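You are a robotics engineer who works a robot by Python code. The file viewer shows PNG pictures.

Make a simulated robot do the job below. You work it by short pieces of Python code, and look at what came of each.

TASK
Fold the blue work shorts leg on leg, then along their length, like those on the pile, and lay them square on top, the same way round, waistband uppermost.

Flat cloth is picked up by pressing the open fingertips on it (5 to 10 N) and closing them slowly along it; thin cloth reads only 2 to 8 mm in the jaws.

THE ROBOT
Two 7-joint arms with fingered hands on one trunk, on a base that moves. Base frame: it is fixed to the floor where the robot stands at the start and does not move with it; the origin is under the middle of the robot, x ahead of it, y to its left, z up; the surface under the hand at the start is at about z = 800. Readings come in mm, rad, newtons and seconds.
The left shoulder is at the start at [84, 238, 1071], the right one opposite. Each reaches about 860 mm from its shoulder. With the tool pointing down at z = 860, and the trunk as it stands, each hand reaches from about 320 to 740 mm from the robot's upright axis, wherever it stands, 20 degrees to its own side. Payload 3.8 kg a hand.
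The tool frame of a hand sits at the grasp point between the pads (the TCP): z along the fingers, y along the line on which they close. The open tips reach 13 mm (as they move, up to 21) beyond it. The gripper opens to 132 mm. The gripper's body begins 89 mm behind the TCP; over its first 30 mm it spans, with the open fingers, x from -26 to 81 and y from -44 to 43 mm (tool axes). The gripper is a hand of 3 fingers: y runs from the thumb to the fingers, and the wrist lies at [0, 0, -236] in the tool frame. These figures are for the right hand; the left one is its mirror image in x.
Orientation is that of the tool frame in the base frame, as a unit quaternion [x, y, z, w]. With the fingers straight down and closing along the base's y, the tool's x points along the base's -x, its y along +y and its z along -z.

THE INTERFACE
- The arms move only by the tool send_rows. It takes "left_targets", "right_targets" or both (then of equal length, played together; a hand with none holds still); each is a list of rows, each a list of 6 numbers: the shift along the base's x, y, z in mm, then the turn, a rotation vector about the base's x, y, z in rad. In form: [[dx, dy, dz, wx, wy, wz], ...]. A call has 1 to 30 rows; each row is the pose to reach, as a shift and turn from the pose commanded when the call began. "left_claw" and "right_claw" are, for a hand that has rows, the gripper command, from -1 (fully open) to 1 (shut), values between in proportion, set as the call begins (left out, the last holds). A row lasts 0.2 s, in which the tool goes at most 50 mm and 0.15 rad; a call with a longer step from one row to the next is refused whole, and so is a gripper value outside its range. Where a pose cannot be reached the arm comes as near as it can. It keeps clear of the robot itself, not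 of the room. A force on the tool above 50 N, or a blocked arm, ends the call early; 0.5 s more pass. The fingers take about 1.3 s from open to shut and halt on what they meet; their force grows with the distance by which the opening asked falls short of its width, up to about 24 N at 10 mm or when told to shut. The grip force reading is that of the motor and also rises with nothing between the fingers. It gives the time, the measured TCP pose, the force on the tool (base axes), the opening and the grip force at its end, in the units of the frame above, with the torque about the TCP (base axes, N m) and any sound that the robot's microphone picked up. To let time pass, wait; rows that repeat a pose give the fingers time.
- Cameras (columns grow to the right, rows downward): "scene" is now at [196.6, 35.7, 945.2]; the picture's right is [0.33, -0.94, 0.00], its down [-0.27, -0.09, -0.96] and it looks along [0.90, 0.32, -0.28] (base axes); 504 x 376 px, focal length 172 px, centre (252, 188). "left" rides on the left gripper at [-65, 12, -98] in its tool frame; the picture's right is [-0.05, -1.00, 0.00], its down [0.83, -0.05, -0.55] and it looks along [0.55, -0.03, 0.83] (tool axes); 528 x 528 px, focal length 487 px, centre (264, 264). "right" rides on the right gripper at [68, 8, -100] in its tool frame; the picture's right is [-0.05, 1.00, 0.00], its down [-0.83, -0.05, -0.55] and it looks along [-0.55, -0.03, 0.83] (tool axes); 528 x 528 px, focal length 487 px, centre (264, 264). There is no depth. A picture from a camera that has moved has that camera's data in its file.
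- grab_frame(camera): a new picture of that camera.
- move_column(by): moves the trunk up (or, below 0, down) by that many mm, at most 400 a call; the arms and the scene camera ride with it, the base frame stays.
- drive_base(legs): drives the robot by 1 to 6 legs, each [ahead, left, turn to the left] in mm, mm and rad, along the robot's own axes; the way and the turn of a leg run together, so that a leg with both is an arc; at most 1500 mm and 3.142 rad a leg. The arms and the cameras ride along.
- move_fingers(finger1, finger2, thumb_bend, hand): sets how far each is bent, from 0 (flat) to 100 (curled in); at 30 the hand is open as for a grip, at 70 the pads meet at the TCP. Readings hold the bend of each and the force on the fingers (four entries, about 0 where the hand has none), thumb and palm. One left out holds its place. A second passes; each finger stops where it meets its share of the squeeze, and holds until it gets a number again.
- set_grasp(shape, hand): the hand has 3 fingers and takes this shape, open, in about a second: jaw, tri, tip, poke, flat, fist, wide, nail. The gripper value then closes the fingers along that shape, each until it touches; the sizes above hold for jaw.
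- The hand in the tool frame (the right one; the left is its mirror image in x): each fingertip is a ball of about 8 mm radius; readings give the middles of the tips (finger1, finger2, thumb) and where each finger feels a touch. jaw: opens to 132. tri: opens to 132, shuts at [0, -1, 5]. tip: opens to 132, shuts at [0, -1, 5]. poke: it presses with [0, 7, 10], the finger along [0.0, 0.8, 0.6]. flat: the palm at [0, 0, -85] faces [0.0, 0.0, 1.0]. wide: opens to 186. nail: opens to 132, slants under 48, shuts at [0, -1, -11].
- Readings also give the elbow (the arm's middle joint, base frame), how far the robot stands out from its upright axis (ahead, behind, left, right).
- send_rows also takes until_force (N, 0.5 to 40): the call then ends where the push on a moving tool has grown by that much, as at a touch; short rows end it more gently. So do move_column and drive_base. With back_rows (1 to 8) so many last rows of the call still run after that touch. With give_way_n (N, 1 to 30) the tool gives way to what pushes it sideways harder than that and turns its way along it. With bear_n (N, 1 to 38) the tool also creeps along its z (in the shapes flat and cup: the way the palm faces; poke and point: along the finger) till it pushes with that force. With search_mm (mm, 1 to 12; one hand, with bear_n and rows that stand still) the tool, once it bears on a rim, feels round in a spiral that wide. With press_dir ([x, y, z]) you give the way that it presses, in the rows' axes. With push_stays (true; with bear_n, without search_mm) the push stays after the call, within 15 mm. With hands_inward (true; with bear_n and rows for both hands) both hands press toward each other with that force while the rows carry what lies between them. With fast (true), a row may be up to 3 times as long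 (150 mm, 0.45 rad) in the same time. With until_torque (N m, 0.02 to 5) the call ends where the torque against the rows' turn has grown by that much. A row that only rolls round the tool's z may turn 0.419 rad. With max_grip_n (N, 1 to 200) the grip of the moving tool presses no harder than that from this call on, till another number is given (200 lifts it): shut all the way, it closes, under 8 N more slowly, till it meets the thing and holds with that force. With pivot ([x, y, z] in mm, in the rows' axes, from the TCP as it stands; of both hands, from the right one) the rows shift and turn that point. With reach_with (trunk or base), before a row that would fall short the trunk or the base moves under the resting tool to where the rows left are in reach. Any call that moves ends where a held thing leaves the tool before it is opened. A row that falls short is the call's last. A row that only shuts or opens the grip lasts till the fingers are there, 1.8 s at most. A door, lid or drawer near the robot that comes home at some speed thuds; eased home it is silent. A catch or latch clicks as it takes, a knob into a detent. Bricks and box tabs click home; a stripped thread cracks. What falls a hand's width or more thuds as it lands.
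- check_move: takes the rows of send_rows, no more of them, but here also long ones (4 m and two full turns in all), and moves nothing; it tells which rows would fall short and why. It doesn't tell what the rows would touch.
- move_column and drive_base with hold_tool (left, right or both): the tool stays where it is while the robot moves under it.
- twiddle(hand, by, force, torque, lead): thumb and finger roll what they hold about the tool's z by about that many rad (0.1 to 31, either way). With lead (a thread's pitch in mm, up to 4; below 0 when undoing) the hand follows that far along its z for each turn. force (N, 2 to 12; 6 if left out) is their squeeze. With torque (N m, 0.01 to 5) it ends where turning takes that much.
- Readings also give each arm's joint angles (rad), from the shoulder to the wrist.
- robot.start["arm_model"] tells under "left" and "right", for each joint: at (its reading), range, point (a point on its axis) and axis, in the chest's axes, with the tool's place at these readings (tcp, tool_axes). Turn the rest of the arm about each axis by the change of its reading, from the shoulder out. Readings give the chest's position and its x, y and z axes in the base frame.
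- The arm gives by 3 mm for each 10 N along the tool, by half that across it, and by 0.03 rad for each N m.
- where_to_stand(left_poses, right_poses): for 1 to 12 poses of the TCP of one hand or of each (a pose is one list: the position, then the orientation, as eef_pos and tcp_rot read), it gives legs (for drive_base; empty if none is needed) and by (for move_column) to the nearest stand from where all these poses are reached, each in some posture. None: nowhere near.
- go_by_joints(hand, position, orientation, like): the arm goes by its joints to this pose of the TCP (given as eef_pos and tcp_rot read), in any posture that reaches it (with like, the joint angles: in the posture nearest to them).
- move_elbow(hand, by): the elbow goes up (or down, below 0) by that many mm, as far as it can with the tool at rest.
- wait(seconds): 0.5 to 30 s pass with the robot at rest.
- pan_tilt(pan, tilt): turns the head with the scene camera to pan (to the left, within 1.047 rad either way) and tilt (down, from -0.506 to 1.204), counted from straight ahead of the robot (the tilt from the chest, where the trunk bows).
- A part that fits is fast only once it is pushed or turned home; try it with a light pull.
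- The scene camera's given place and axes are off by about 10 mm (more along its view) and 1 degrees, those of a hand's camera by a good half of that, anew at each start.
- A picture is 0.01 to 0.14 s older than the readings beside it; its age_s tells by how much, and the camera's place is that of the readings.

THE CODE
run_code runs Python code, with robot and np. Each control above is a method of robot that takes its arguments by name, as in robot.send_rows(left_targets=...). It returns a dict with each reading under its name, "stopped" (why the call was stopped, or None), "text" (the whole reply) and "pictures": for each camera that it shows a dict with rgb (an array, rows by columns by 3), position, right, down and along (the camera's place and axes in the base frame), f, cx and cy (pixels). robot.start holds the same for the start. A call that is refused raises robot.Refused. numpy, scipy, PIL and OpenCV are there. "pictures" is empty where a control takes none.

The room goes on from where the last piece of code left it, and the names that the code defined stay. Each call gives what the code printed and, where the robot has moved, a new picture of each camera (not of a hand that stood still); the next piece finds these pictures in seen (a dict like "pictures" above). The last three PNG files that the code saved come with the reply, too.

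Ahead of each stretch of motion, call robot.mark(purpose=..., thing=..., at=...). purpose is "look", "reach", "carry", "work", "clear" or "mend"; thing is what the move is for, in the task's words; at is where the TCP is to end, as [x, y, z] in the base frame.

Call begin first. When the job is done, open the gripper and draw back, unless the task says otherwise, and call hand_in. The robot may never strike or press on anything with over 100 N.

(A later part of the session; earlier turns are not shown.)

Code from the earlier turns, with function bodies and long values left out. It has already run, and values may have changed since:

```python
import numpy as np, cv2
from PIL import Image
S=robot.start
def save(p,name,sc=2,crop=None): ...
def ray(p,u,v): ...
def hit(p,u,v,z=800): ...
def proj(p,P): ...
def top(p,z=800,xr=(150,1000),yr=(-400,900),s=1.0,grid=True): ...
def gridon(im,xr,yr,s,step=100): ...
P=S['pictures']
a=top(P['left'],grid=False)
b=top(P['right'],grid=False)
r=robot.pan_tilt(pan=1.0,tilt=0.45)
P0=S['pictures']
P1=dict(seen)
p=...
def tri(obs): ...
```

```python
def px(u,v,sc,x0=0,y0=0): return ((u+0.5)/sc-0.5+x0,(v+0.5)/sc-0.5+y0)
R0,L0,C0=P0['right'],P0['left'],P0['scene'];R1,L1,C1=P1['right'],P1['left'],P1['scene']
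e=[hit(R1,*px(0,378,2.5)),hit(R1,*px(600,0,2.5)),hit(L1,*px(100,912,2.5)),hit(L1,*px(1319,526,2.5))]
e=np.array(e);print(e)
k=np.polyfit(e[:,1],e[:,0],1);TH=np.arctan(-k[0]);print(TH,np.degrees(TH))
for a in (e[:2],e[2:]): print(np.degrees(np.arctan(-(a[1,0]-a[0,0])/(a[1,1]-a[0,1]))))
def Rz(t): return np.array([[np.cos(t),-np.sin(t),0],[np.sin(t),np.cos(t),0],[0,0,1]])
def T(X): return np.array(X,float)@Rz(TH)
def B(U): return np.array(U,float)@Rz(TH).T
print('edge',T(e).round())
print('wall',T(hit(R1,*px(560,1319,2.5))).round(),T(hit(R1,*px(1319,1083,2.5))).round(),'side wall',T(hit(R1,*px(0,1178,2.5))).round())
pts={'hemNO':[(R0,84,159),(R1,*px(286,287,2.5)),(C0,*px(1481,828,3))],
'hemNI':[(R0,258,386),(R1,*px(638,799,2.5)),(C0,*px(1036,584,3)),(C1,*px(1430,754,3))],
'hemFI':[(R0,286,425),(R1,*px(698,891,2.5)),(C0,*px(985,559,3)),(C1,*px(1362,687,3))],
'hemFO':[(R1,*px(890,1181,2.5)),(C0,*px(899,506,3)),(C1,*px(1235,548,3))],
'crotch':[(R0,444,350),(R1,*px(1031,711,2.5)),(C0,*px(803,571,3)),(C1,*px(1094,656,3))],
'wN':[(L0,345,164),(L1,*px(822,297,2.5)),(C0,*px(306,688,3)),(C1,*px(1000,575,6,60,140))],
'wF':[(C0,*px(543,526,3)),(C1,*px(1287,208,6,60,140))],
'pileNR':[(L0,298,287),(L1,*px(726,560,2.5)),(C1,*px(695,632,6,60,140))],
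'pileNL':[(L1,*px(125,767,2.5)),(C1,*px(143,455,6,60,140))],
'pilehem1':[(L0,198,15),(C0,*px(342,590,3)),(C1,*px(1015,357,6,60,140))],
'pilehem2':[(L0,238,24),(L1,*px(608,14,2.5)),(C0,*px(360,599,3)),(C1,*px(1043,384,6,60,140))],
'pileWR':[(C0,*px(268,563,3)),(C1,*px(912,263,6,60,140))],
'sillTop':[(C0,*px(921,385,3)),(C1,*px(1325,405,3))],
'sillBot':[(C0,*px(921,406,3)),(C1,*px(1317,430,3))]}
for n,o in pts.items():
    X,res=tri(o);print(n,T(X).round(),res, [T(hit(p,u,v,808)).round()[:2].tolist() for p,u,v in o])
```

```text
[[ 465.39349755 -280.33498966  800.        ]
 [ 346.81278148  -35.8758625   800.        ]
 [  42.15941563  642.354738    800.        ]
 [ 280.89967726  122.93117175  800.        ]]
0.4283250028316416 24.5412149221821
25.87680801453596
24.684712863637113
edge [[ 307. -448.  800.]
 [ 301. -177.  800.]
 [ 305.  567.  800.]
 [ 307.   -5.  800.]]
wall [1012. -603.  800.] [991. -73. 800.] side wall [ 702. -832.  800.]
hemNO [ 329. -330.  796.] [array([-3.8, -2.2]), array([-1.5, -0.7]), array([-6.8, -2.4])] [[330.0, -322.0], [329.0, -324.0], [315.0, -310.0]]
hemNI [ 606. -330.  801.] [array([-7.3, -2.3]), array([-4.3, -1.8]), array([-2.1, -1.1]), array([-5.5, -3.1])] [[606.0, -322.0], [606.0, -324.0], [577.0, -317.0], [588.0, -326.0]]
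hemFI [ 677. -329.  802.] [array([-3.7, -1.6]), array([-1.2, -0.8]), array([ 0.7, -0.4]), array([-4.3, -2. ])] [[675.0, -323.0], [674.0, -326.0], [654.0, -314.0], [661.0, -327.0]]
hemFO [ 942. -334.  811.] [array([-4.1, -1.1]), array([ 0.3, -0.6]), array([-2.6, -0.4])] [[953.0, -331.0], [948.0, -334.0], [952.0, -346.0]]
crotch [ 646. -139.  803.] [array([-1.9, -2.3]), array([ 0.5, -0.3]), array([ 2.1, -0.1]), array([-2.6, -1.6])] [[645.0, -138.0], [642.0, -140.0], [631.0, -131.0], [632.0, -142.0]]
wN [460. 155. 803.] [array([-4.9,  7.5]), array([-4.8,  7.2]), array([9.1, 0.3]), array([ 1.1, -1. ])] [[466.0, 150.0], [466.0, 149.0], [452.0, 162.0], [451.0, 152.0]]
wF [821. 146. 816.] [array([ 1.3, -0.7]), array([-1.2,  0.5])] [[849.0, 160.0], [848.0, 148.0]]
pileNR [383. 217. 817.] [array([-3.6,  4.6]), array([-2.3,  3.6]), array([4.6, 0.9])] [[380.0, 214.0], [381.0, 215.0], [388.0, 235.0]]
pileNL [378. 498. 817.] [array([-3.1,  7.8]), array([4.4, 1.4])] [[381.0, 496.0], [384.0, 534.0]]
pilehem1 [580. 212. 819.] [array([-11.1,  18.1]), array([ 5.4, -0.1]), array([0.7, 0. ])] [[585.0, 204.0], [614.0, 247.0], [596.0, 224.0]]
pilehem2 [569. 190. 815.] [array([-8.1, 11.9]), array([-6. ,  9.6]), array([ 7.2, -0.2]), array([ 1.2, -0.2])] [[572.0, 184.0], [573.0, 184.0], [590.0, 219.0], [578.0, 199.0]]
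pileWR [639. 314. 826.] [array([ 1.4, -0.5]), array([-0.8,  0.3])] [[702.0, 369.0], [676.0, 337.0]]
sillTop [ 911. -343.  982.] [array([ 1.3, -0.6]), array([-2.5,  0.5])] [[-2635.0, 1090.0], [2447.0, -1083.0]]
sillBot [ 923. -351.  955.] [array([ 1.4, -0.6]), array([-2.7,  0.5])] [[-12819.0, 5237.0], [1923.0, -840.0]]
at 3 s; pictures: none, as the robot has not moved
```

```python
from scipy.spatial.transform import Rotation as Rot
from scipy.optimize import least_squares
TH=np.radians(24.7)
def ori(yaw,tilt=0,roll=0):
    # yaw: direction of tool y in table axes (deg from +u); tilt: fingers lean toward tool +y (deg); roll: lean about tool y
    y=np.array([np.cos(np.radians(yaw)),np.sin(np.radians(yaw)),0]);z=np.array([0,0,-1.]);x=np.cross(y,z)
    M=Rz(TH)@np.stack([x,y,z],1)
    return Rot.from_matrix(M)*Rot.from_rotvec([-np.radians(tilt),0,0])*Rot.from_rotvec([0,np.radians(roll),0])
def pose(U,R): return list(map(float,B(U)))+list(map(float,R.as_quat()))
print(T(ori(180,-25).apply([0,0,1])))
def wts(l=None,r=None):
    kw={}
    if l: kw['left_poses']=l
    if r: kw['right_poses']=r
    try:
        o=robot.where_to_stand(**kw);print(o['text'])
    except robot.Refused as e: print('ref',e)
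for uu,tl in [(700,0),(780,0),(850,0),(900,0),(930,-25),(700,30),(760,30)]:
    print(uu,tl);wts([pose([uu-120,130,820],ori(180,tl))],[pose([uu,-300,820],ori(180,tl))])
```

```text
[ 4.22618262e-01 -1.23827373e-16 -9.06307787e-01]
700 0
legs: [[150.0, 75.0, 0.0], [0.0, 0.0, 0.262]]
by: -100.0
780 0
legs: [[225.0, 0.0, 0.0], [0.0, 0.0, 0.524]]
by: -100.0
850 0
legs: [[225.0, 0.0, 0.0], [0.0, 0.0, 0.524]]
by: -100.0
900 0
legs: [[225.0, 0.0, 0.0], [0.0, 0.0, 0.524]]
by: -100.0
930 -25
legs: [[225.0, 0.0, 0.0], [0.0, 0.0, 0.524]]
by: -100.0
700 30
legs: [[225.0, 0.0, 0.0], [0.0, 0.0, 0.524]]
by: -100.0
760 30
legs: [[225.0, 0.0, 0.0], [0.0, 0.0, 0.524]]
by: -100.0
at 3 s; pictures: scene
```

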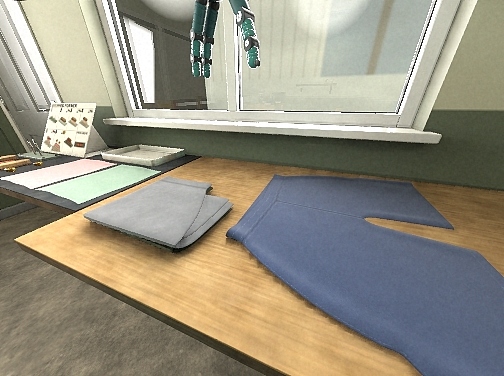

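```python
for uu in [950,980,1020,1060,1100,1200]:
    print(uu);wts(None,[pose([uu,-500,900],ori(180,0))])
for uu in [950,1000,1100,1200]:
    print(uu);wts([pose([uu,100,1100],ori(180,0))],[pose([uu,-300,1100],ori(180,0))])
AM=S['arm_model']
def fk(hand,q,full=False):
    m=AM[hand];R=np.eye(3);t=np.zeros(3);pts=[]
    for i in range(7):
        a=np.array(m['axis'][i]);a=a/np.linalg.norm(a);p=np.array(m['point'][i])
        pts.append(R@p+t)
        Ri=Rot.from_rotvec(a*(q[i]-m['at'][i])).as_matrix()
        t=R@(p-Ri@p)+t;R=R@Ri
    P=R@np.array(m['tcp'])+t;M=R@np.array(m['tool_axes']).T
    return (P,M,np.array(pts)) if full else (P,M)
for h in ('left','right'):
    Pc,M=fk(h,r[h+'_joint angles']);C=np.array(r['chest axes']).T
    print(C@Pc+r['chest position'],r[h+'_eef_pos'],Rot.from_matrix(C@M).as_quat())
```

```text
950
legs: None
by: None
980
legs: None
by: None
1020
legs: None
by: None
1060
legs: None
by: None
1100
legs: None
by: None
1200
legs: None
by: None
950
legs: None
by: None
1000
legs: None
by: None
1100
legs: None
by: None
1200
legs: None
by: None
[ 419.8353433   379.92936134 1128.97455547] [419.9, 379.6, 1129.4] [0.00109852 0.99999586 0.0022086  0.00148272]
[ 372.66574071  -24.18534626 1158.18078815] [372.7, -24.4, 1157.8] [-7.87516140e-04  9.99998841e-01 -6.45133169e-04  1.13184955e-03]
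at 3 s; pictures: scene
```

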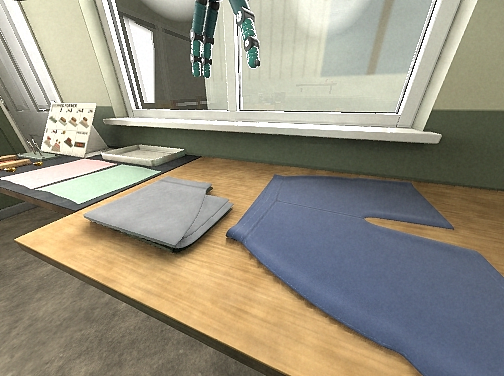

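```python
for uu,tl in [(780,30),(800,30),(830,30),(860,30),(900,30),(920,0),(940,0)]:
    print(uu,tl);wts([pose([uu-120,130,820],ori(180,tl))],[pose([uu,-300,820],ori(180,tl))])
for uu,tl in [(800,0),(850,0),(880,0),(900,0),(920,0),(940,0)]:
    print('R',uu,tl);wts(None,[pose([uu,-300,820],ori(180,tl))])
```

```text
780 30
legs: [[225.0, 0.0, 0.0], [0.0, 0.0, 0.524]]
by: -100.0
800 30
legs: None
by: None
830 30
legs: None
by: None
860 30
legs: None
by: None
900 30
legs: None
by: None
920 0
legs: None
by: None
940 0
legs: None
by: None
R 800 0
legs: [[225.0, 0.0, 0.0], [0.0, 0.0, 0.524]]
by: -100.0
R 850 0
legs: [[150.0, 75.0, 0.0], [0.0, 0.0, 1.047]]
by: -100.0
R 880 0
legs: [[225.0, -75.0, 0.0], [0.0, 0.0, 1.047]]
by: -100.0
R 900 0
legs: [[225.0, -75.0, 0.0], [0.0, 0.0, 1.047]]
by: -100.0
R 920 0
legs: [[225.0, -75.0, 0.0], [0.0, 0.0, 1.047]]
by: -100.0
R 940 0
legs: [[225.0, -75.0, 0.0], [0.0, 0.0, 1.047]]
by: -100.0
at 3 s; pictures: scene
```

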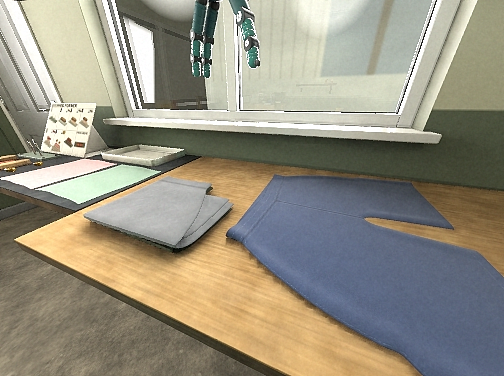

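```python
print('chair',T(hit(L1,*px(893,895,2.5),0)).round(),T(hit(L1,*px(670,952,2.5),0)).round(),'yellow',T(hit(L1,*px(1000,1030,2.5),0)).round(),'tray',T(hit(L1,*px(490,1137,2.5),0)).round())
print('right thing',T(hit(R1,*px(78,255,2.5),0)).round(),T(hit(R1,*px(78,255,2.5),300)).round(),'leg',T(hit(R1,*px(100,300,2.5),0)).round())
def chest(stand,col):
    # stand (u,v,heading deg in table axes), col 0..105
    f=col/105;x=41.2+(-16.2-41.2)*f+2;z=1074.2+108*f;p=np.radians(26.8+(7.5-26.8)*f)
    H=Rz(TH+np.radians(stand[2]));C=H@Rot.from_rotvec([0,p,0]).as_matrix()
    return B([stand[0],stand[1],0])+H@np.array([x,0,z]),C
def ik(hand,U,R,ch,q0,w=0.02):
    lo,hi=np.array(AM[hand]['range']).T
    Pt=ch[1].T@(B(U)-ch[0]);Mt=ch[1].T@R.as_matrix();q0=np.clip(np.array(q0),lo+.021,hi-.021)
    def f(q):
        P,M=fk(hand,q)
        return np.r_[(P-Pt),200*Rot.from_matrix(M@Mt.T).as_rotvec(),w*50*(q-q0)]
    s=least_squares(f,q0,bounds=(lo+.02,hi-.02))
    return s.x,np.linalg.norm(s.fun[:3]),np.degrees(np.linalg.norm(s.fun[3:6])/200)
def track(hand,seq,q0):
    q=np.array(q0)
    for name,U,R,ch in seq:
        q,e,a=ik(hand,U,R,ch,q);pts=fk(hand,q,True)[2]
        print(hand,name,q.round(2),round(e),round(a),'elbow',T(ch[1]@pts[3]+ch[0]).round())
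    return q
c=445
for col in (105,50):
  for h,v,rad,u0 in (('left',120,155,490),('right',-295,288,357)):
    s1=chest((-100,-85,0),col);s2=chest((150,-85,0),col)
    seq=[('half',[u0,v,950],ori(110),s1),('pick',[u0,v,815],ori(180),s1),('pull',[u0-200,v,840],ori(180),s1)]
    for a,tl,s in ((45,0,s1),(90,0,s1),(110,0,s1),(110,0,s2),(145,15,s2),(180,30,s2)):
        seq.append((str(a),[c-rad*np.cos(np.radians(a)),v,820+rad*np.sin(np.radians(a))],ori(180,tl),s))
    track(h,seq,r[h+'_joint angles'])
```

```text
chair [-621.  300.    0.] [-613.  628.    0.] yellow [-949.  227.    0.] tray [-903. 1057.    0.]
right thing [ 306. -823.    0.] [ 298. -660.  300.] leg [ 352. -835.    0.]
left half [ 1.41  0.71 -0.94  1.07 -1.81  1.71 -0.62] 0 0 elbow [ 229.  263. 1153.]
left pick [ 1.21  0.56 -0.9   0.92 -2.    1.52  0.51] 0 0 elbow [ 218.  241. 1079.]
left pull [ 0.86  0.93 -0.83  2.   -1.97  1.69  1.08] 0 0 elbow [ 127.  369. 1053.]
left 45 [ 1.06  0.93 -0.74  1.88 -1.81  1.83  1.04] 0 0 elbow [ 163.  354. 1097.]
left 90 [ 1.31  0.78 -0.79  1.36 -1.84  1.84  0.75] 0 0 elbow [ 213.  295. 1139.]
left 110 [ 1.41  0.66 -0.84  1.01 -1.89  1.77  0.55] 0 0 elbow [ 234.  251. 1152.]
left 110 [ 1.05  1.08 -0.71  2.23 -1.63  1.84  1.29] 0 0 elbow [ 390.  388. 1125.]
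left 145 [ 1.12  0.87 -0.84  1.66 -1.64  1.88  0.96] 0 0 elbow [ 429.  335. 1099.]
left 180 [ 1.16  0.61 -0.97  1.04 -1.67  1.9   0.62] 0 0 elbow [ 457.  259. 1068.]
right half [ 1.28  1.04 -1.    1.8   1.5  -1.66 -0.91] 0 0 elbow [ 174. -531. 1163.]
right pick [ 1.16  0.96 -1.21  1.7   1.32 -1.38 -2.16] 0 0 elbow [ 171. -521. 1114.]
right pull [ 0.98  1.21 -1.22  2.48  1.15 -1.45 -1.66] 0 0 elbow [ 105. -586. 1123.]
right 45 [ 1.37  1.27 -0.92  2.25  1.75 -1.7  -1.84] 0 0 elbow [ 134. -571. 1218.]
right 90 [ 1.68  0.9  -1.04  1.25  1.63 -1.88 -2.41] 0 0 elbow [ 215. -463. 1253.]
right 110 [ 1.87  0.46 -1.24  0.22  1.56 -1.76 -2.98] 2 1 elbow [ 245. -312. 1267.]
right 110 [ 1.73  1.28 -1.19  1.99  1.9  -1.67 -2.02] 0 0 elbow [ 390. -549. 1288.]
right 145 [ 1.63  0.8  -1.34  1.06  1.82 -1.76 -2.53] 0 0 elbow [ 480. -439. 1218.]
right 180 [ 1.46  0.33 -1.31  0.21  1.63 -1.68 -2.98] 30 10 elbow [ 493. -313. 1119.]
left half [ 1.59  0.85 -0.84  1.28 -1.77  1.85 -0.51] 0 0 elbow [ 254.  287. 1110.]
left pick [ 1.34  0.74 -0.79  1.25 -1.98  1.69  0.66] 0 0 elbow [ 239.  280. 1026.]
left pull [ 1.03  1.03 -0.67  2.18 -1.84  1.82  1.2 ] 0 0 elbow [ 158.  380. 1010.]
left 45 [ 1.25  1.02 -0.6   2.02 -1.67  1.96  1.15] 0 0 elbow [ 196.  360. 1055.]
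left 90 [ 1.5   0.89 -0.68  1.51 -1.76  1.99  0.85] 0 0 elbow [ 242.  307. 1096.]
left 110 [ 1.59  0.8  -0.75  1.22 -1.84  1.92  0.67] 0 0 elbow [ 259.  273. 1108.]
left 110 [ 1.32  1.2  -0.61  2.33 -1.41  1.89  1.41] 0 0 elbow [ 425.  393. 1104.]
left 145 [ 1.33  1.01 -0.77  1.83 -1.48  1.95  1.1 ] 0 0 elbow [ 457.  352. 1068.]
left 180 [ 1.32  0.8  -0.91  1.35 -1.54  1.97  0.82] 0 0 elbow [ 479.  299. 1027.]
right half [ 1.44  1.13 -0.8   1.93  1.58 -1.82 -0.82] 0 0 elbow [ 200. -538. 1111.]
right pick [ 1.28  1.09 -1.01  1.91  1.36 -1.55 -2.07] 0 0 elbow [ 188. -542. 1063.]
right pull [ 0.79  0.99 -0.52  2.49  1.36 -1.99 -1.74] 18 6 elbow [ 112. -559.  965.]
right 45 [ 1.43  1.21 -0.51  2.29  1.9  -1.99 -1.69] 0 0 elbow [ 181. -558. 1131.]
right 90 [ 1.94  1.01 -1.    1.32  1.71 -1.99 -2.34] 0 0 elbow [ 236. -470. 1220.]
right 110 [ 2.06  0.68 -1.15  0.57  1.54 -1.9  -2.79] 0 0 elbow [ 269. -364. 1231.]
right 110 [ 1.98  1.36 -1.08  2.01  2.03 -1.81 -1.95] 0 0 elbow [ 412. -551. 1245.]
right 145 [ 1.85  0.96 -1.27  1.25  1.86 -1.86 -2.4 ] 0 0 elbow [ 497. -464. 1184.]
right 180 [ 1.7   0.4  -1.3   0.21  1.65 -1.86 -2.98] 12 4 elbow [ 530. -311. 1082.]
at 3 s; pictures: none, as the robot has not moved
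```

```python
def plan1(s1,s2,c=430,tmax=30):
  for h,v,rad,u0,yaw,sg in (('left',120,155,490,180,1),('right',-295,288,357,0,-1)):
    seq=[('half',[u0,v,950],ori((yaw+90)/2),s1),('pick',[u0,v,815],ori(yaw),s1),('pull',[c-rad*0.94,v,820+rad*.34],ori(yaw),s1)]
    for a,tl,s in ((45,0,s1),(90,0,s1),(90,0,s2),(135,tmax/2,s2),(180,tmax,s2)):
        seq.append((str(a),[c-rad*np.cos(np.radians(a)),v,820+rad*np.sin(np.radians(a))],ori(yaw,sg*tl),s))
    track(h,seq,r[h+'_joint angles'])
plan1(chest((-100,-40,-10),105),chest((160,-150,10),105));print()
plan1(chest((-110,-40,-10),70),chest((160,-150,10),70));print()
plan1(chest((-110,-40,-10),70),chest((150,-200,20),70),tmax=40)
```

```text
left half [ 1.27  0.88 -0.84  1.32 -1.8   1.75  0.01] 0 0 elbow [ 264.  311. 1141.]
left pick [ 1.08  0.75 -0.85  1.19 -1.99  1.55  0.72] 0 0 elbow [ 249.  296. 1069.]
left pull [ 0.82  1.05 -0.75  2.19 -1.89  1.73  1.33] 0 0 elbow [ 186.  400. 1072.]
left 45 [ 0.95  1.06 -0.68  2.09 -1.76  1.81  1.27] 0 0 elbow [ 207.  389. 1100.]
left 90 [ 1.18  0.96 -0.72  1.63 -1.77  1.86  0.98] 0 0 elbow [ 247.  343. 1131.]
left 90 [ 0.99  1.15 -0.62  2.36 -1.57  1.85  1.17] 0 0 elbow [ 292.  372. 1128.]
left 135 [ 1.16  0.85 -0.83  1.68 -1.64  1.96  0.83] 0 0 elbow [ 371.  305. 1106.]
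left 180 [ 1.23  0.51 -1.01  0.91 -1.74  1.92  0.43] 0 0 elbow [ 422.  210. 1074.]
right half [ 1.35  0.88 -1.02  1.61  1.46 -1.68  0.02] 0 0 elbow [ 131. -488. 1157.]
right pick [ 1.13  0.76 -1.06  1.51  1.23 -1.51  0.74] 0 0 elbow [ 119. -474. 1079.]
right pull [ 1.04  1.19 -0.92  2.41  1.43 -1.64  1.22] 0 0 elbow [  30. -564. 1139.]
right 45 [ 1.31  1.13 -0.82  2.15  1.68 -1.81  1.12] 0 0 elbow [  75. -542. 1187.]
right 90 [ 1.71  0.72 -0.98  1.08  1.53 -1.91  0.55] 0 0 elbow [ 175. -417. 1247.]
right 90 [ 1.73  1.38 -0.91  2.47  2.15 -1.67  1.73] 0 0 elbow [ 452. -590. 1300.]
right 135 [ 1.53  1.09 -1.16  1.59  1.89 -1.78  1.05] 0 0 elbow [ 513. -531. 1227.]
right 180 [ 1.41  0.38 -1.39  0.19  1.78 -1.77  0.24] 6 2 elbow [ 538. -337. 1108.]

left half [ 1.4   0.95 -0.79  1.38 -1.77  1.83  0.05] 0 0 elbow [ 273.  314. 1116.]
left pick [ 1.19  0.84 -0.79  1.32 -1.95  1.64  0.77] 0 0 elbow [ 258.  308. 1043.]
left pull [ 0.96  1.13 -0.67  2.25 -1.78  1.77  1.38] 0 0 elbow [ 200.  402. 1055.]
left 45 [ 1.1   1.13 -0.62  2.13 -1.65  1.86  1.32] 0 0 elbow [ 221.  389. 1083.]
left 90 [ 1.32  1.03 -0.67  1.67 -1.7   1.93  1.02] 0 0 elbow [ 258.  343. 1112.]
left 90 [ 1.16  1.22 -0.54  2.42 -1.41  1.88  1.25] 0 0 elbow [ 313.  378. 1117.]
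left 135 [ 1.3   0.94 -0.8   1.78 -1.52  1.99  0.92] 0 0 elbow [ 388.  319. 1089.]
left 180 [ 1.33  0.66 -0.99  1.14 -1.64  1.98  0.57] 0 0 elbow [ 432.  244. 1048.]
right half [ 1.48  0.93 -0.94  1.66  1.49 -1.77  0.06] 0 0 elbow [ 141. -493. 1129.]
right pick [ 1.25  0.83 -0.98  1.61  1.26 -1.6   0.79] 0 0 elbow [ 127. -486. 1051.]
right pull [ 1.19  1.24 -0.82  2.45  1.56 -1.69  1.27] 0 0 elbow [  44. -568. 1118.]
right 45 [ 1.46  1.17 -0.74  2.15  1.78 -1.88  1.17] 0 0 elbow [  89. -542. 1164.]
right 90 [ 1.87  0.76 -0.95  1.07  1.55 -1.98  0.57] 0 0 elbow [ 184. -417. 1226.]
right 90 [ 1.97  1.44 -0.89  2.45  2.31 -1.71  1.75] 0 0 elbow [ 460. -586. 1284.]
right 135 [ 1.71  1.18 -1.16  1.66  1.97 -1.82  1.1 ] 0 0 elbow [ 524. -537. 1212.]
right 180 [ 1.52  0.65 -1.34  0.65  1.82 -1.8   0.48] 0 0 elbow [ 566. -403. 1093.]

left half [ 1.4   0.95 -0.79  1.38 -1.77  1.83  0.05] 0 0 elbow [ 273.  314. 1116.]
left pick [ 1.19  0.84 -0.79  1.32 -1.95  1.64  0.77] 0 0 elbow [ 258.  308. 1043.]
left pull [ 0.96  1.13 -0.67  2.25 -1.78  1.77  1.38] 0 0 elbow [ 200.  402. 1055.]
left 45 [ 1.1   1.13 -0.62  2.13 -1.65  1.86  1.32] 0 0 elbow [ 221.  389. 1083.]
left 90 [ 1.32  1.03 -0.67  1.67 -1.7   1.93  1.02] 0 0 elbow [ 258.  343. 1112.]
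left 90 [ 1.23  1.1  -0.61  2.2  -1.52  1.94  0.96] 0 0 elbow [ 247.  331. 1104.]
left 135 [ 1.52  0.77 -1.02  1.4  -1.52  1.99  0.62] 0 0 elbow [ 355.  253. 1119.]
left 180 [ 1.62  0.19 -1.39  0.19 -1.55  1.97 -0.03] 11 3 elbow [ 427.   80. 1081.]
right half [ 1.48  0.93 -0.94  1.66  1.49 -1.77  0.06] 0 0 elbow [ 141. -493. 1129.]
right pick [ 1.25  0.83 -0.98  1.61  1.26 -1.6   0.79] 0 0 elbow [ 127. -486. 1051.]
right pull [ 1.19  1.24 -0.82  2.45  1.56 -1.69  1.27] 0 0 elbow [  44. -568. 1118.]
right 45 [ 1.46  1.17 -0.74  2.15  1.78 -1.88  1.17] 0 0 elbow [  89. -542. 1164.]
right 90 [ 1.87  0.76 -0.95  1.07  1.55 -1.98  0.57] 0 0 elbow [ 184. -417. 1226.]
right 90 [ 2.03  1.44 -0.93  2.47  2.33 -1.68  1.95] 0 0 elbow [ 518. -576. 1292.]
right 135 [ 1.67  1.29 -1.17  1.67  2.07 -1.81  1.18] 0 0 elbow [ 562. -550. 1212.]
right 180 [ 1.49  0.58 -1.36  0.27  1.9  -1.97  0.35] 0 0 elbow [ 588. -361. 1076.]
at 3 s; pictures: none, as the robot has not moved
```

```python
st=r
def brief(o):
    global st
    st=o
    s='t=%.1f stop=%s'%(o['time'],o['stopped'])
    xy=o['robot x, y, heading'];s+=' base(uv)=%s hd=%.1f'%(T([xy[0],xy[1],0])[:2].round(),np.degrees(xy[2]-TH))
    print(s)
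    for h in ('left','right'):
        Rm=Rot.from_quat(o[h+'_tcp_rot'])
        print(' ',h[0],'P',T(o[h+'_eef_pos']).round(1),'y',T(Rm.apply([0,1,0])).round(2),'z',T(Rm.apply([0,0,1])).round(2),'F',T(o[h+'_wrist_force']).round(1),'gap',o[h+'_finger_gap'],'gf',o[h+'_finger_force'],'q',np.round(o[h+'_joint angles'],2))
    ex=[l for l in o['text'].split('\n') if not l.startswith(('time','left_','right_','trunk travel','robot x','stands out','chest','head pan'))]
    if ex: print('  ',ex)
    return o
def leg_to(u,v,hd):
    x,y,h=st['robot x, y, heading'];d=B([u,v,0])-[x,y,0];dh=TH+np.radians(hd)-h
    w=Rz(-(h+dh/2))@d/np.sinc(dh/2/np.pi)
    return [float(w[0]),float(w[1]),float(dh)]
robot.mark(purpose="reach",thing="blue work shorts",at=list(map(float,B([490,120,815]))))
l=leg_to(-100,-40,-10);print(l)
brief(robot.drive_base(legs=[l]))
brief(robot.pan_tilt(pan=0.1,tilt=0.5))
```

```text
[-81.80133341499557, -68.16068078502205, 0.25456340004316647]
t=5.2 stop=None base(uv)=[-93. -40.] hd=-10.0
  l P [ 383.2  260.2 1129.1] y [0.18 0.98 0.  ] z [ 0.01  0.   -1.  ] F [-0.   0.1 -0.3] gap 131.8 gf 0.0 q [ 1.29  1.42 -0.61  1.7  -1.41  2.01 -0.93]
  r P [ 267.3 -129.3 1157.8] y [ 0.17  0.99 -0.  ] z [ 0. -0. -1.] F [ 0.3  0.1 -0.2] gap 131.8 gf 0.0 q [ 1.78  0.63 -0.84  1.72  1.82 -2.   -0.02]
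t=6.6 stop=None base(uv)=[-93. -41.] hd=-10.0
  l P [ 382.6  260.  1129.5] y [0.18 0.98 0.  ] z [ 0.01  0.   -1.  ] F [-0.2 -0.1 -0.2] gap 131.8 gf 0.0 q [ 1.29  1.42 -0.61  1.7  -1.41  2.01 -0.94]
  r P [ 266.6 -129.4 1158.3] y [ 0.17  0.99 -0.  ] z [ 0. -0. -1.] F [0.1 0.  0. ] gap 131.8 gf 0.1 q [ 1.78  0.63 -0.84  1.72  1.82 -2.   -0.02]
at 7 s; pictures: scene, right, left
```

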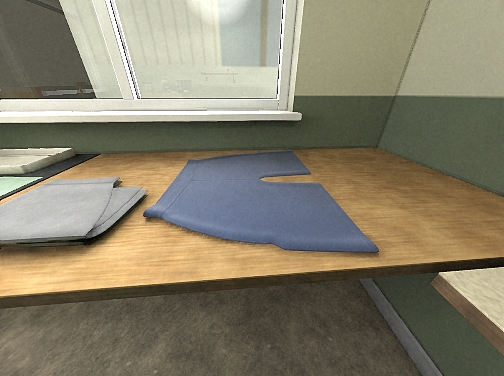

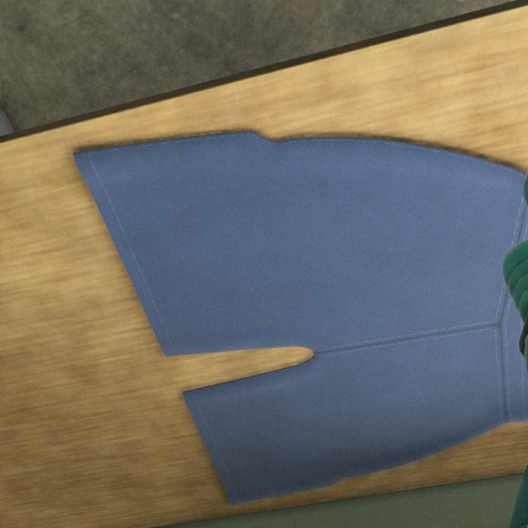

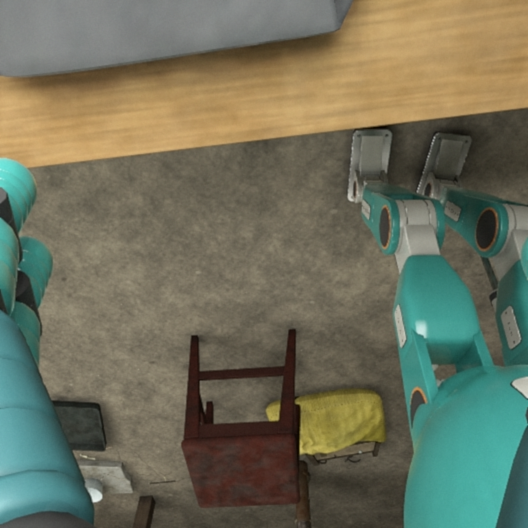

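```python
P2=dict(seen);R2,L2,C2=P2['right'],P2['left'],P2['scene']
def topT(p,z=808,ur=(250,1020),vr=(-480,620),s=1.2,grid=True,step=100):
    us=np.arange(ur[1],ur[0],-1/s);vs=np.arange(vr[1],vr[0],-1/s)
    X,Y=np.meshgrid(us,vs,indexing='ij')
    uv,w=proj(p,B(np.stack([X,Y,np.full_like(X,z)],-1)))
    uv[w<=0]=-10
    im=cv2.remap(p['rgb'],uv[...,0].astype(np.float32),uv[...,1].astype(np.float32),cv2.INTER_CUBIC)
    return gridon(im,ur,vr,s,step) if grid else im
X,res=tri([(C2,431,283),(R1,*px(57,275,2.5))]);print('bench',T(X).round(),res)
Image.fromarray(topT(R2)).save('a.png');Image.fromarray(topT(C2)).save('b.png');save(C2,'c.png',3)
```

```text
bench [ 290. -432.  741.] [array([2.8, 0.8]), array([3.9, 0.8])]
at 7 s; pictures: a.png, b.png, c.png
```

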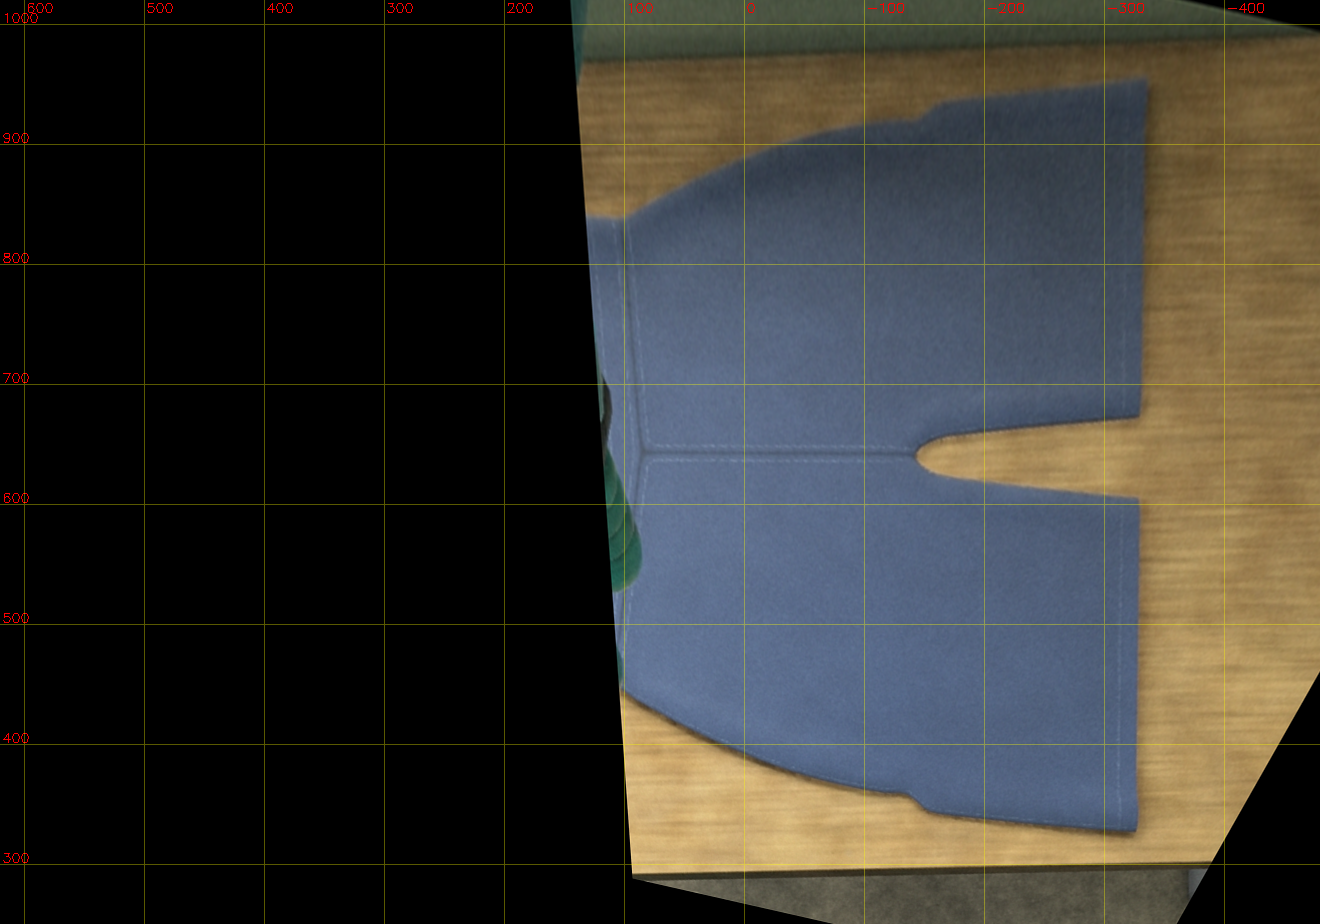

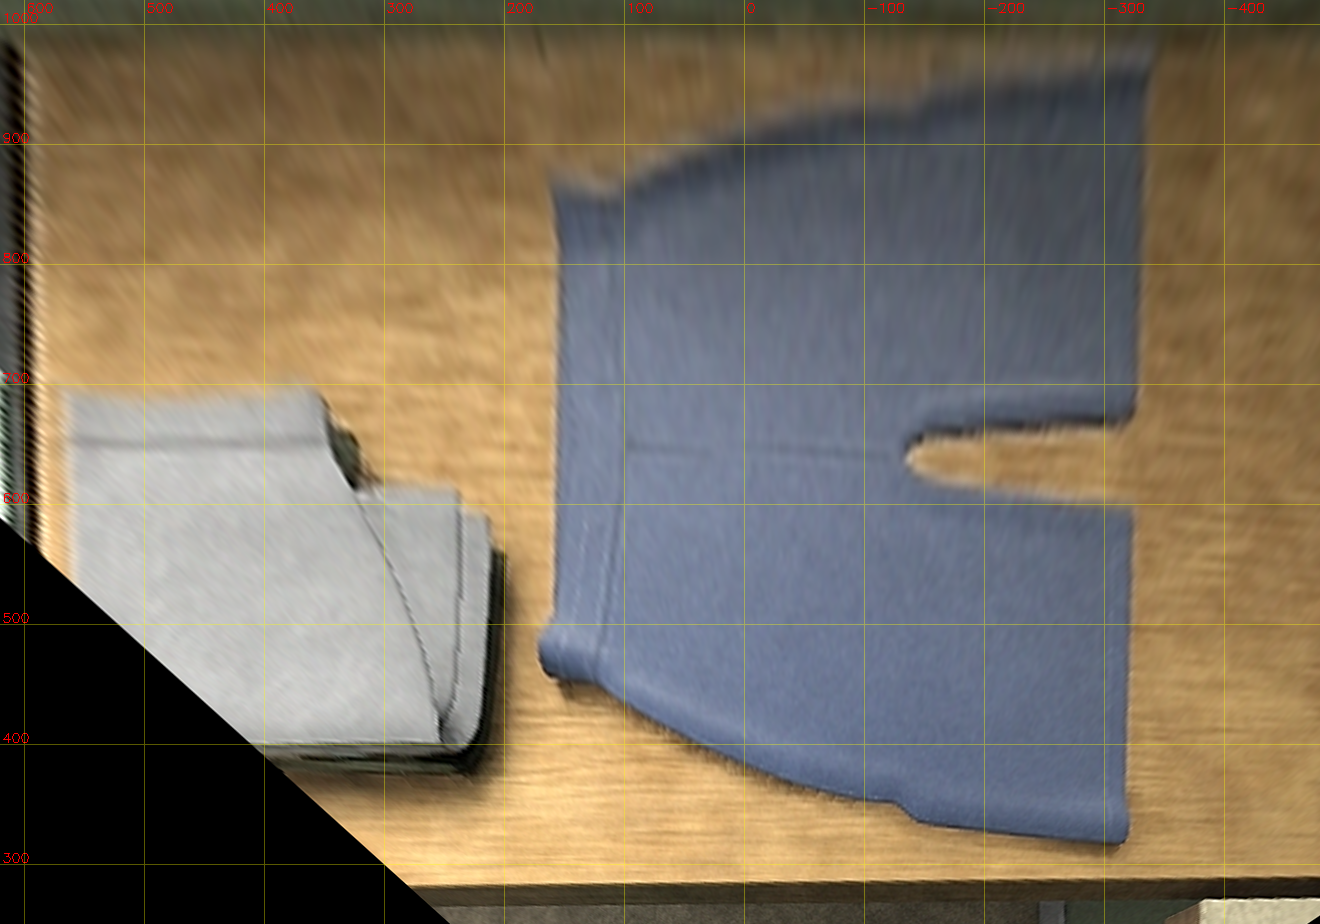

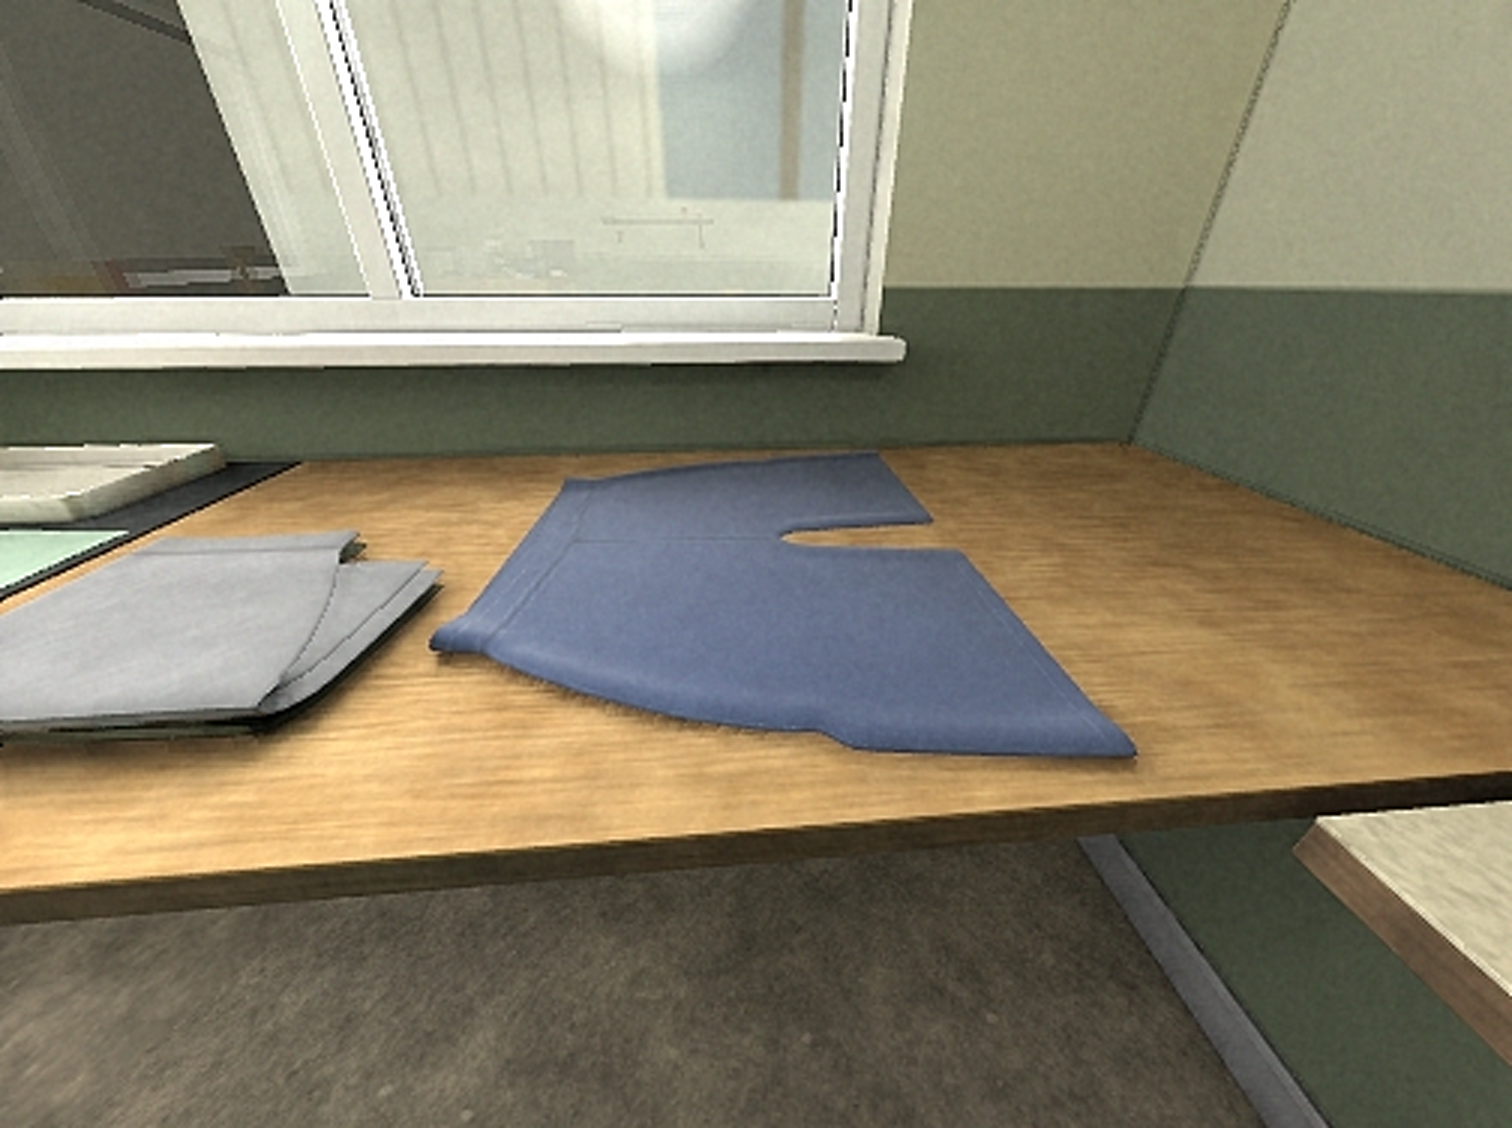

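```python
from scipy.spatial.transform import Slerp
from scipy.interpolate import CubicSpline, PchipInterpolator
def cur(h): return T(st[h+'_eef_pos']),Rot.from_quat(st[h+'_tcp_rot'])
def rows_from(h,poses,base=None):
    U0,R0=base or cur(h)
    return [list(map(float,np.r_[B(np.array(U)-U0),(R*R0.inv()).as_rotvec()])) for U,R in poses]
def path(h,wps,n,ease=True):
    U0,R0=cur(h);Us=np.array([U0]+[w[0] for w in wps],float);Rs=Rot.concatenate([R0]+[w[1] for w in wps])
    k=np.arange(len(Us));s=np.arange(1,n+1)/n
    if ease: s=0.5*s+0.5*(0.5-0.5*np.cos(np.pi*s))
    s=np.clip(s*k[-1],0,k[-1])
    Ps=PchipInterpolator(k,Us)(s) if len(Us)>2 else Us[0]+np.outer(s,Us[1]-Us[0])
    Q=Slerp(k,Rs)(s)
    return [(Ps[i],Q[i]) for i in range(n)]
def claw(g): return float(np.clip(1-2*g/132,-1,1))
def go(L=None,R=None,n=10,lg=None,rg=None,check=False,ease=True,**kw):
    a={}
    if L: a['left_targets']=rows_from('left',path('left',L,n,ease))
    if R: a['right_targets']=rows_from('right',path('right',R,n,ease))
    if check:
        print(robot.check_move(**a)['text']);return
    if lg is not None: a['left_claw']=claw(lg)
    if rg is not None: a['right_claw']=claw(rg)
    return brief(robot.send_rows(**a,**kw))
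Lw=[([488,125,875],ori(180))];Rw=[([355,-295,875],ori(0))]
go(Lw,Rw,n=16,check=True)
```

```text
every row is in reach
left fingertips at the last pose, as now bent (base frame): [[319.0, 297.0, 870.0], [329.0, 276.0, 870.0], [459.0, 349.0, 871.0]]
right fingertips at the last pose, as now bent (base frame): [[508.0, -78.0, 870.0], [518.0, -100.0, 870.0], [378.0, -151.0, 871.0]]
at 7 s; pictures: scene
```

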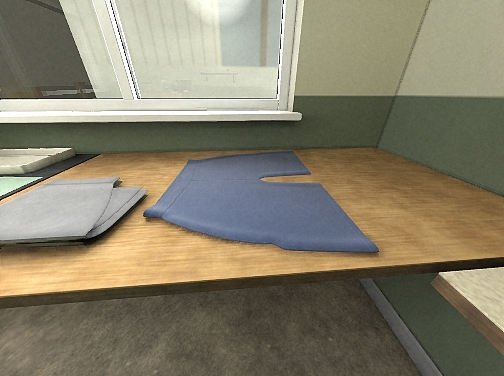

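```python
robot.mark(purpose="reach",thing="blue work shorts, near edge at waistband and hem",at=list(map(float,B([355,-295,815]))))
go(Lw,Rw,n=16,lg=56,rg=56)
print(st['left_fingertips'],st['right_fingertips'],st['left_bend'],st['chest position'])
```

```text
t=10.3 stop=None base(uv)=[-93. -41.] hd=-10.0
  l P [487.7 124.1 874.7] y [-1.  0.  0.] z [-0.  0. -1.] F [-1.1 -1.4  0.2] gap 56.1 gf 0.1 q [ 1.26  0.91 -1.08  1.3  -1.73  1.51  0.8 ]
  r P [ 355.1 -295.1  875.3] y [ 1. -0. -0.] z [-0.  0. -1.] F [-0.3  0.3 -0.5] gap 56.1 gf 0.0 q [ 1.36  0.89 -1.27  1.6   1.46 -1.44  0.82]
   ["left joints allow a turn about the tool's z of: [3.665, -2.269]", "right joints allow a turn about the tool's z of: [2.094, -3.84]"]
[[-11.9, 36.4, 4.2], [11.8, 36.3, 4.5], [-0.5, -37.4, 4.2]] [[11.4, 35.7, 5.1], [-12.0, 35.6, 5.5], [0.8, -37.2, 3.3]] [53.0, 53.0, 53.0] [-85.7, -82.5, 1182.1]
at 10 s; pictures: scene, right, left
```

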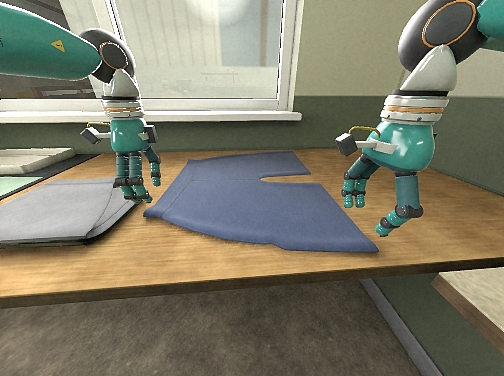

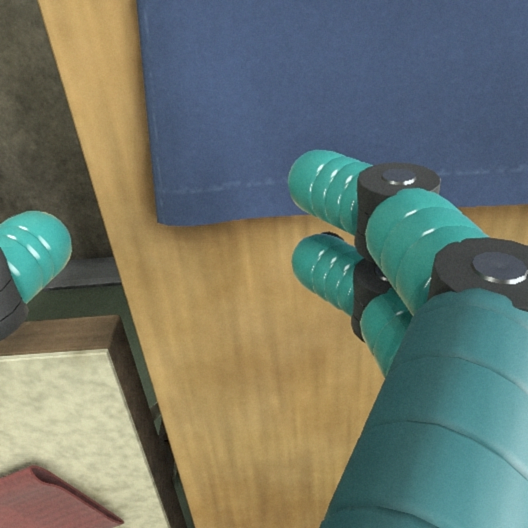

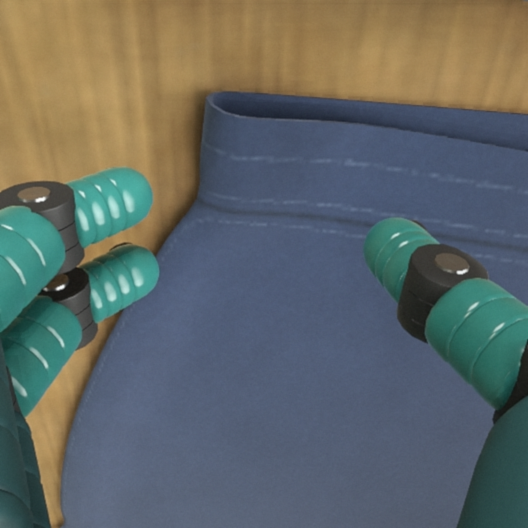

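```python
P3=dict(seen);R3,L3,C3=P3['right'],P3['left'],P3['scene'];st3=st
def tips(o,h): return np.array(o[h+'_eef_pos'])+Rot.from_quat(o[h+'_tcp_rot']).apply(np.array(o[h+'_fingertips']))
for h,p in (('left',L3),('right',R3)):
    print(h,proj(p,tips(st,h))[0].round(1),proj(C3,tips(st,h))[0].round(1))
save(R3,'a.png',2.5);save(L3,'b.png',2.5);save(C3,'c.png',4,(70,120,440,270))
```

```text
left [[108.2 207.3]
 [120.3 289.4]
 [414.8 262.6]] [[146.5 194.2]
 [157.8 194. ]
 [164.6 179.4]]
right [[320.2 198.3]
 [318.8 273.3]
 [ 44.8 252.4]] [[348.2 201.8]
 [359.2 201.5]
 [379.6 224.8]]
at 10 s; pictures: a.png, b.png, c.png
```

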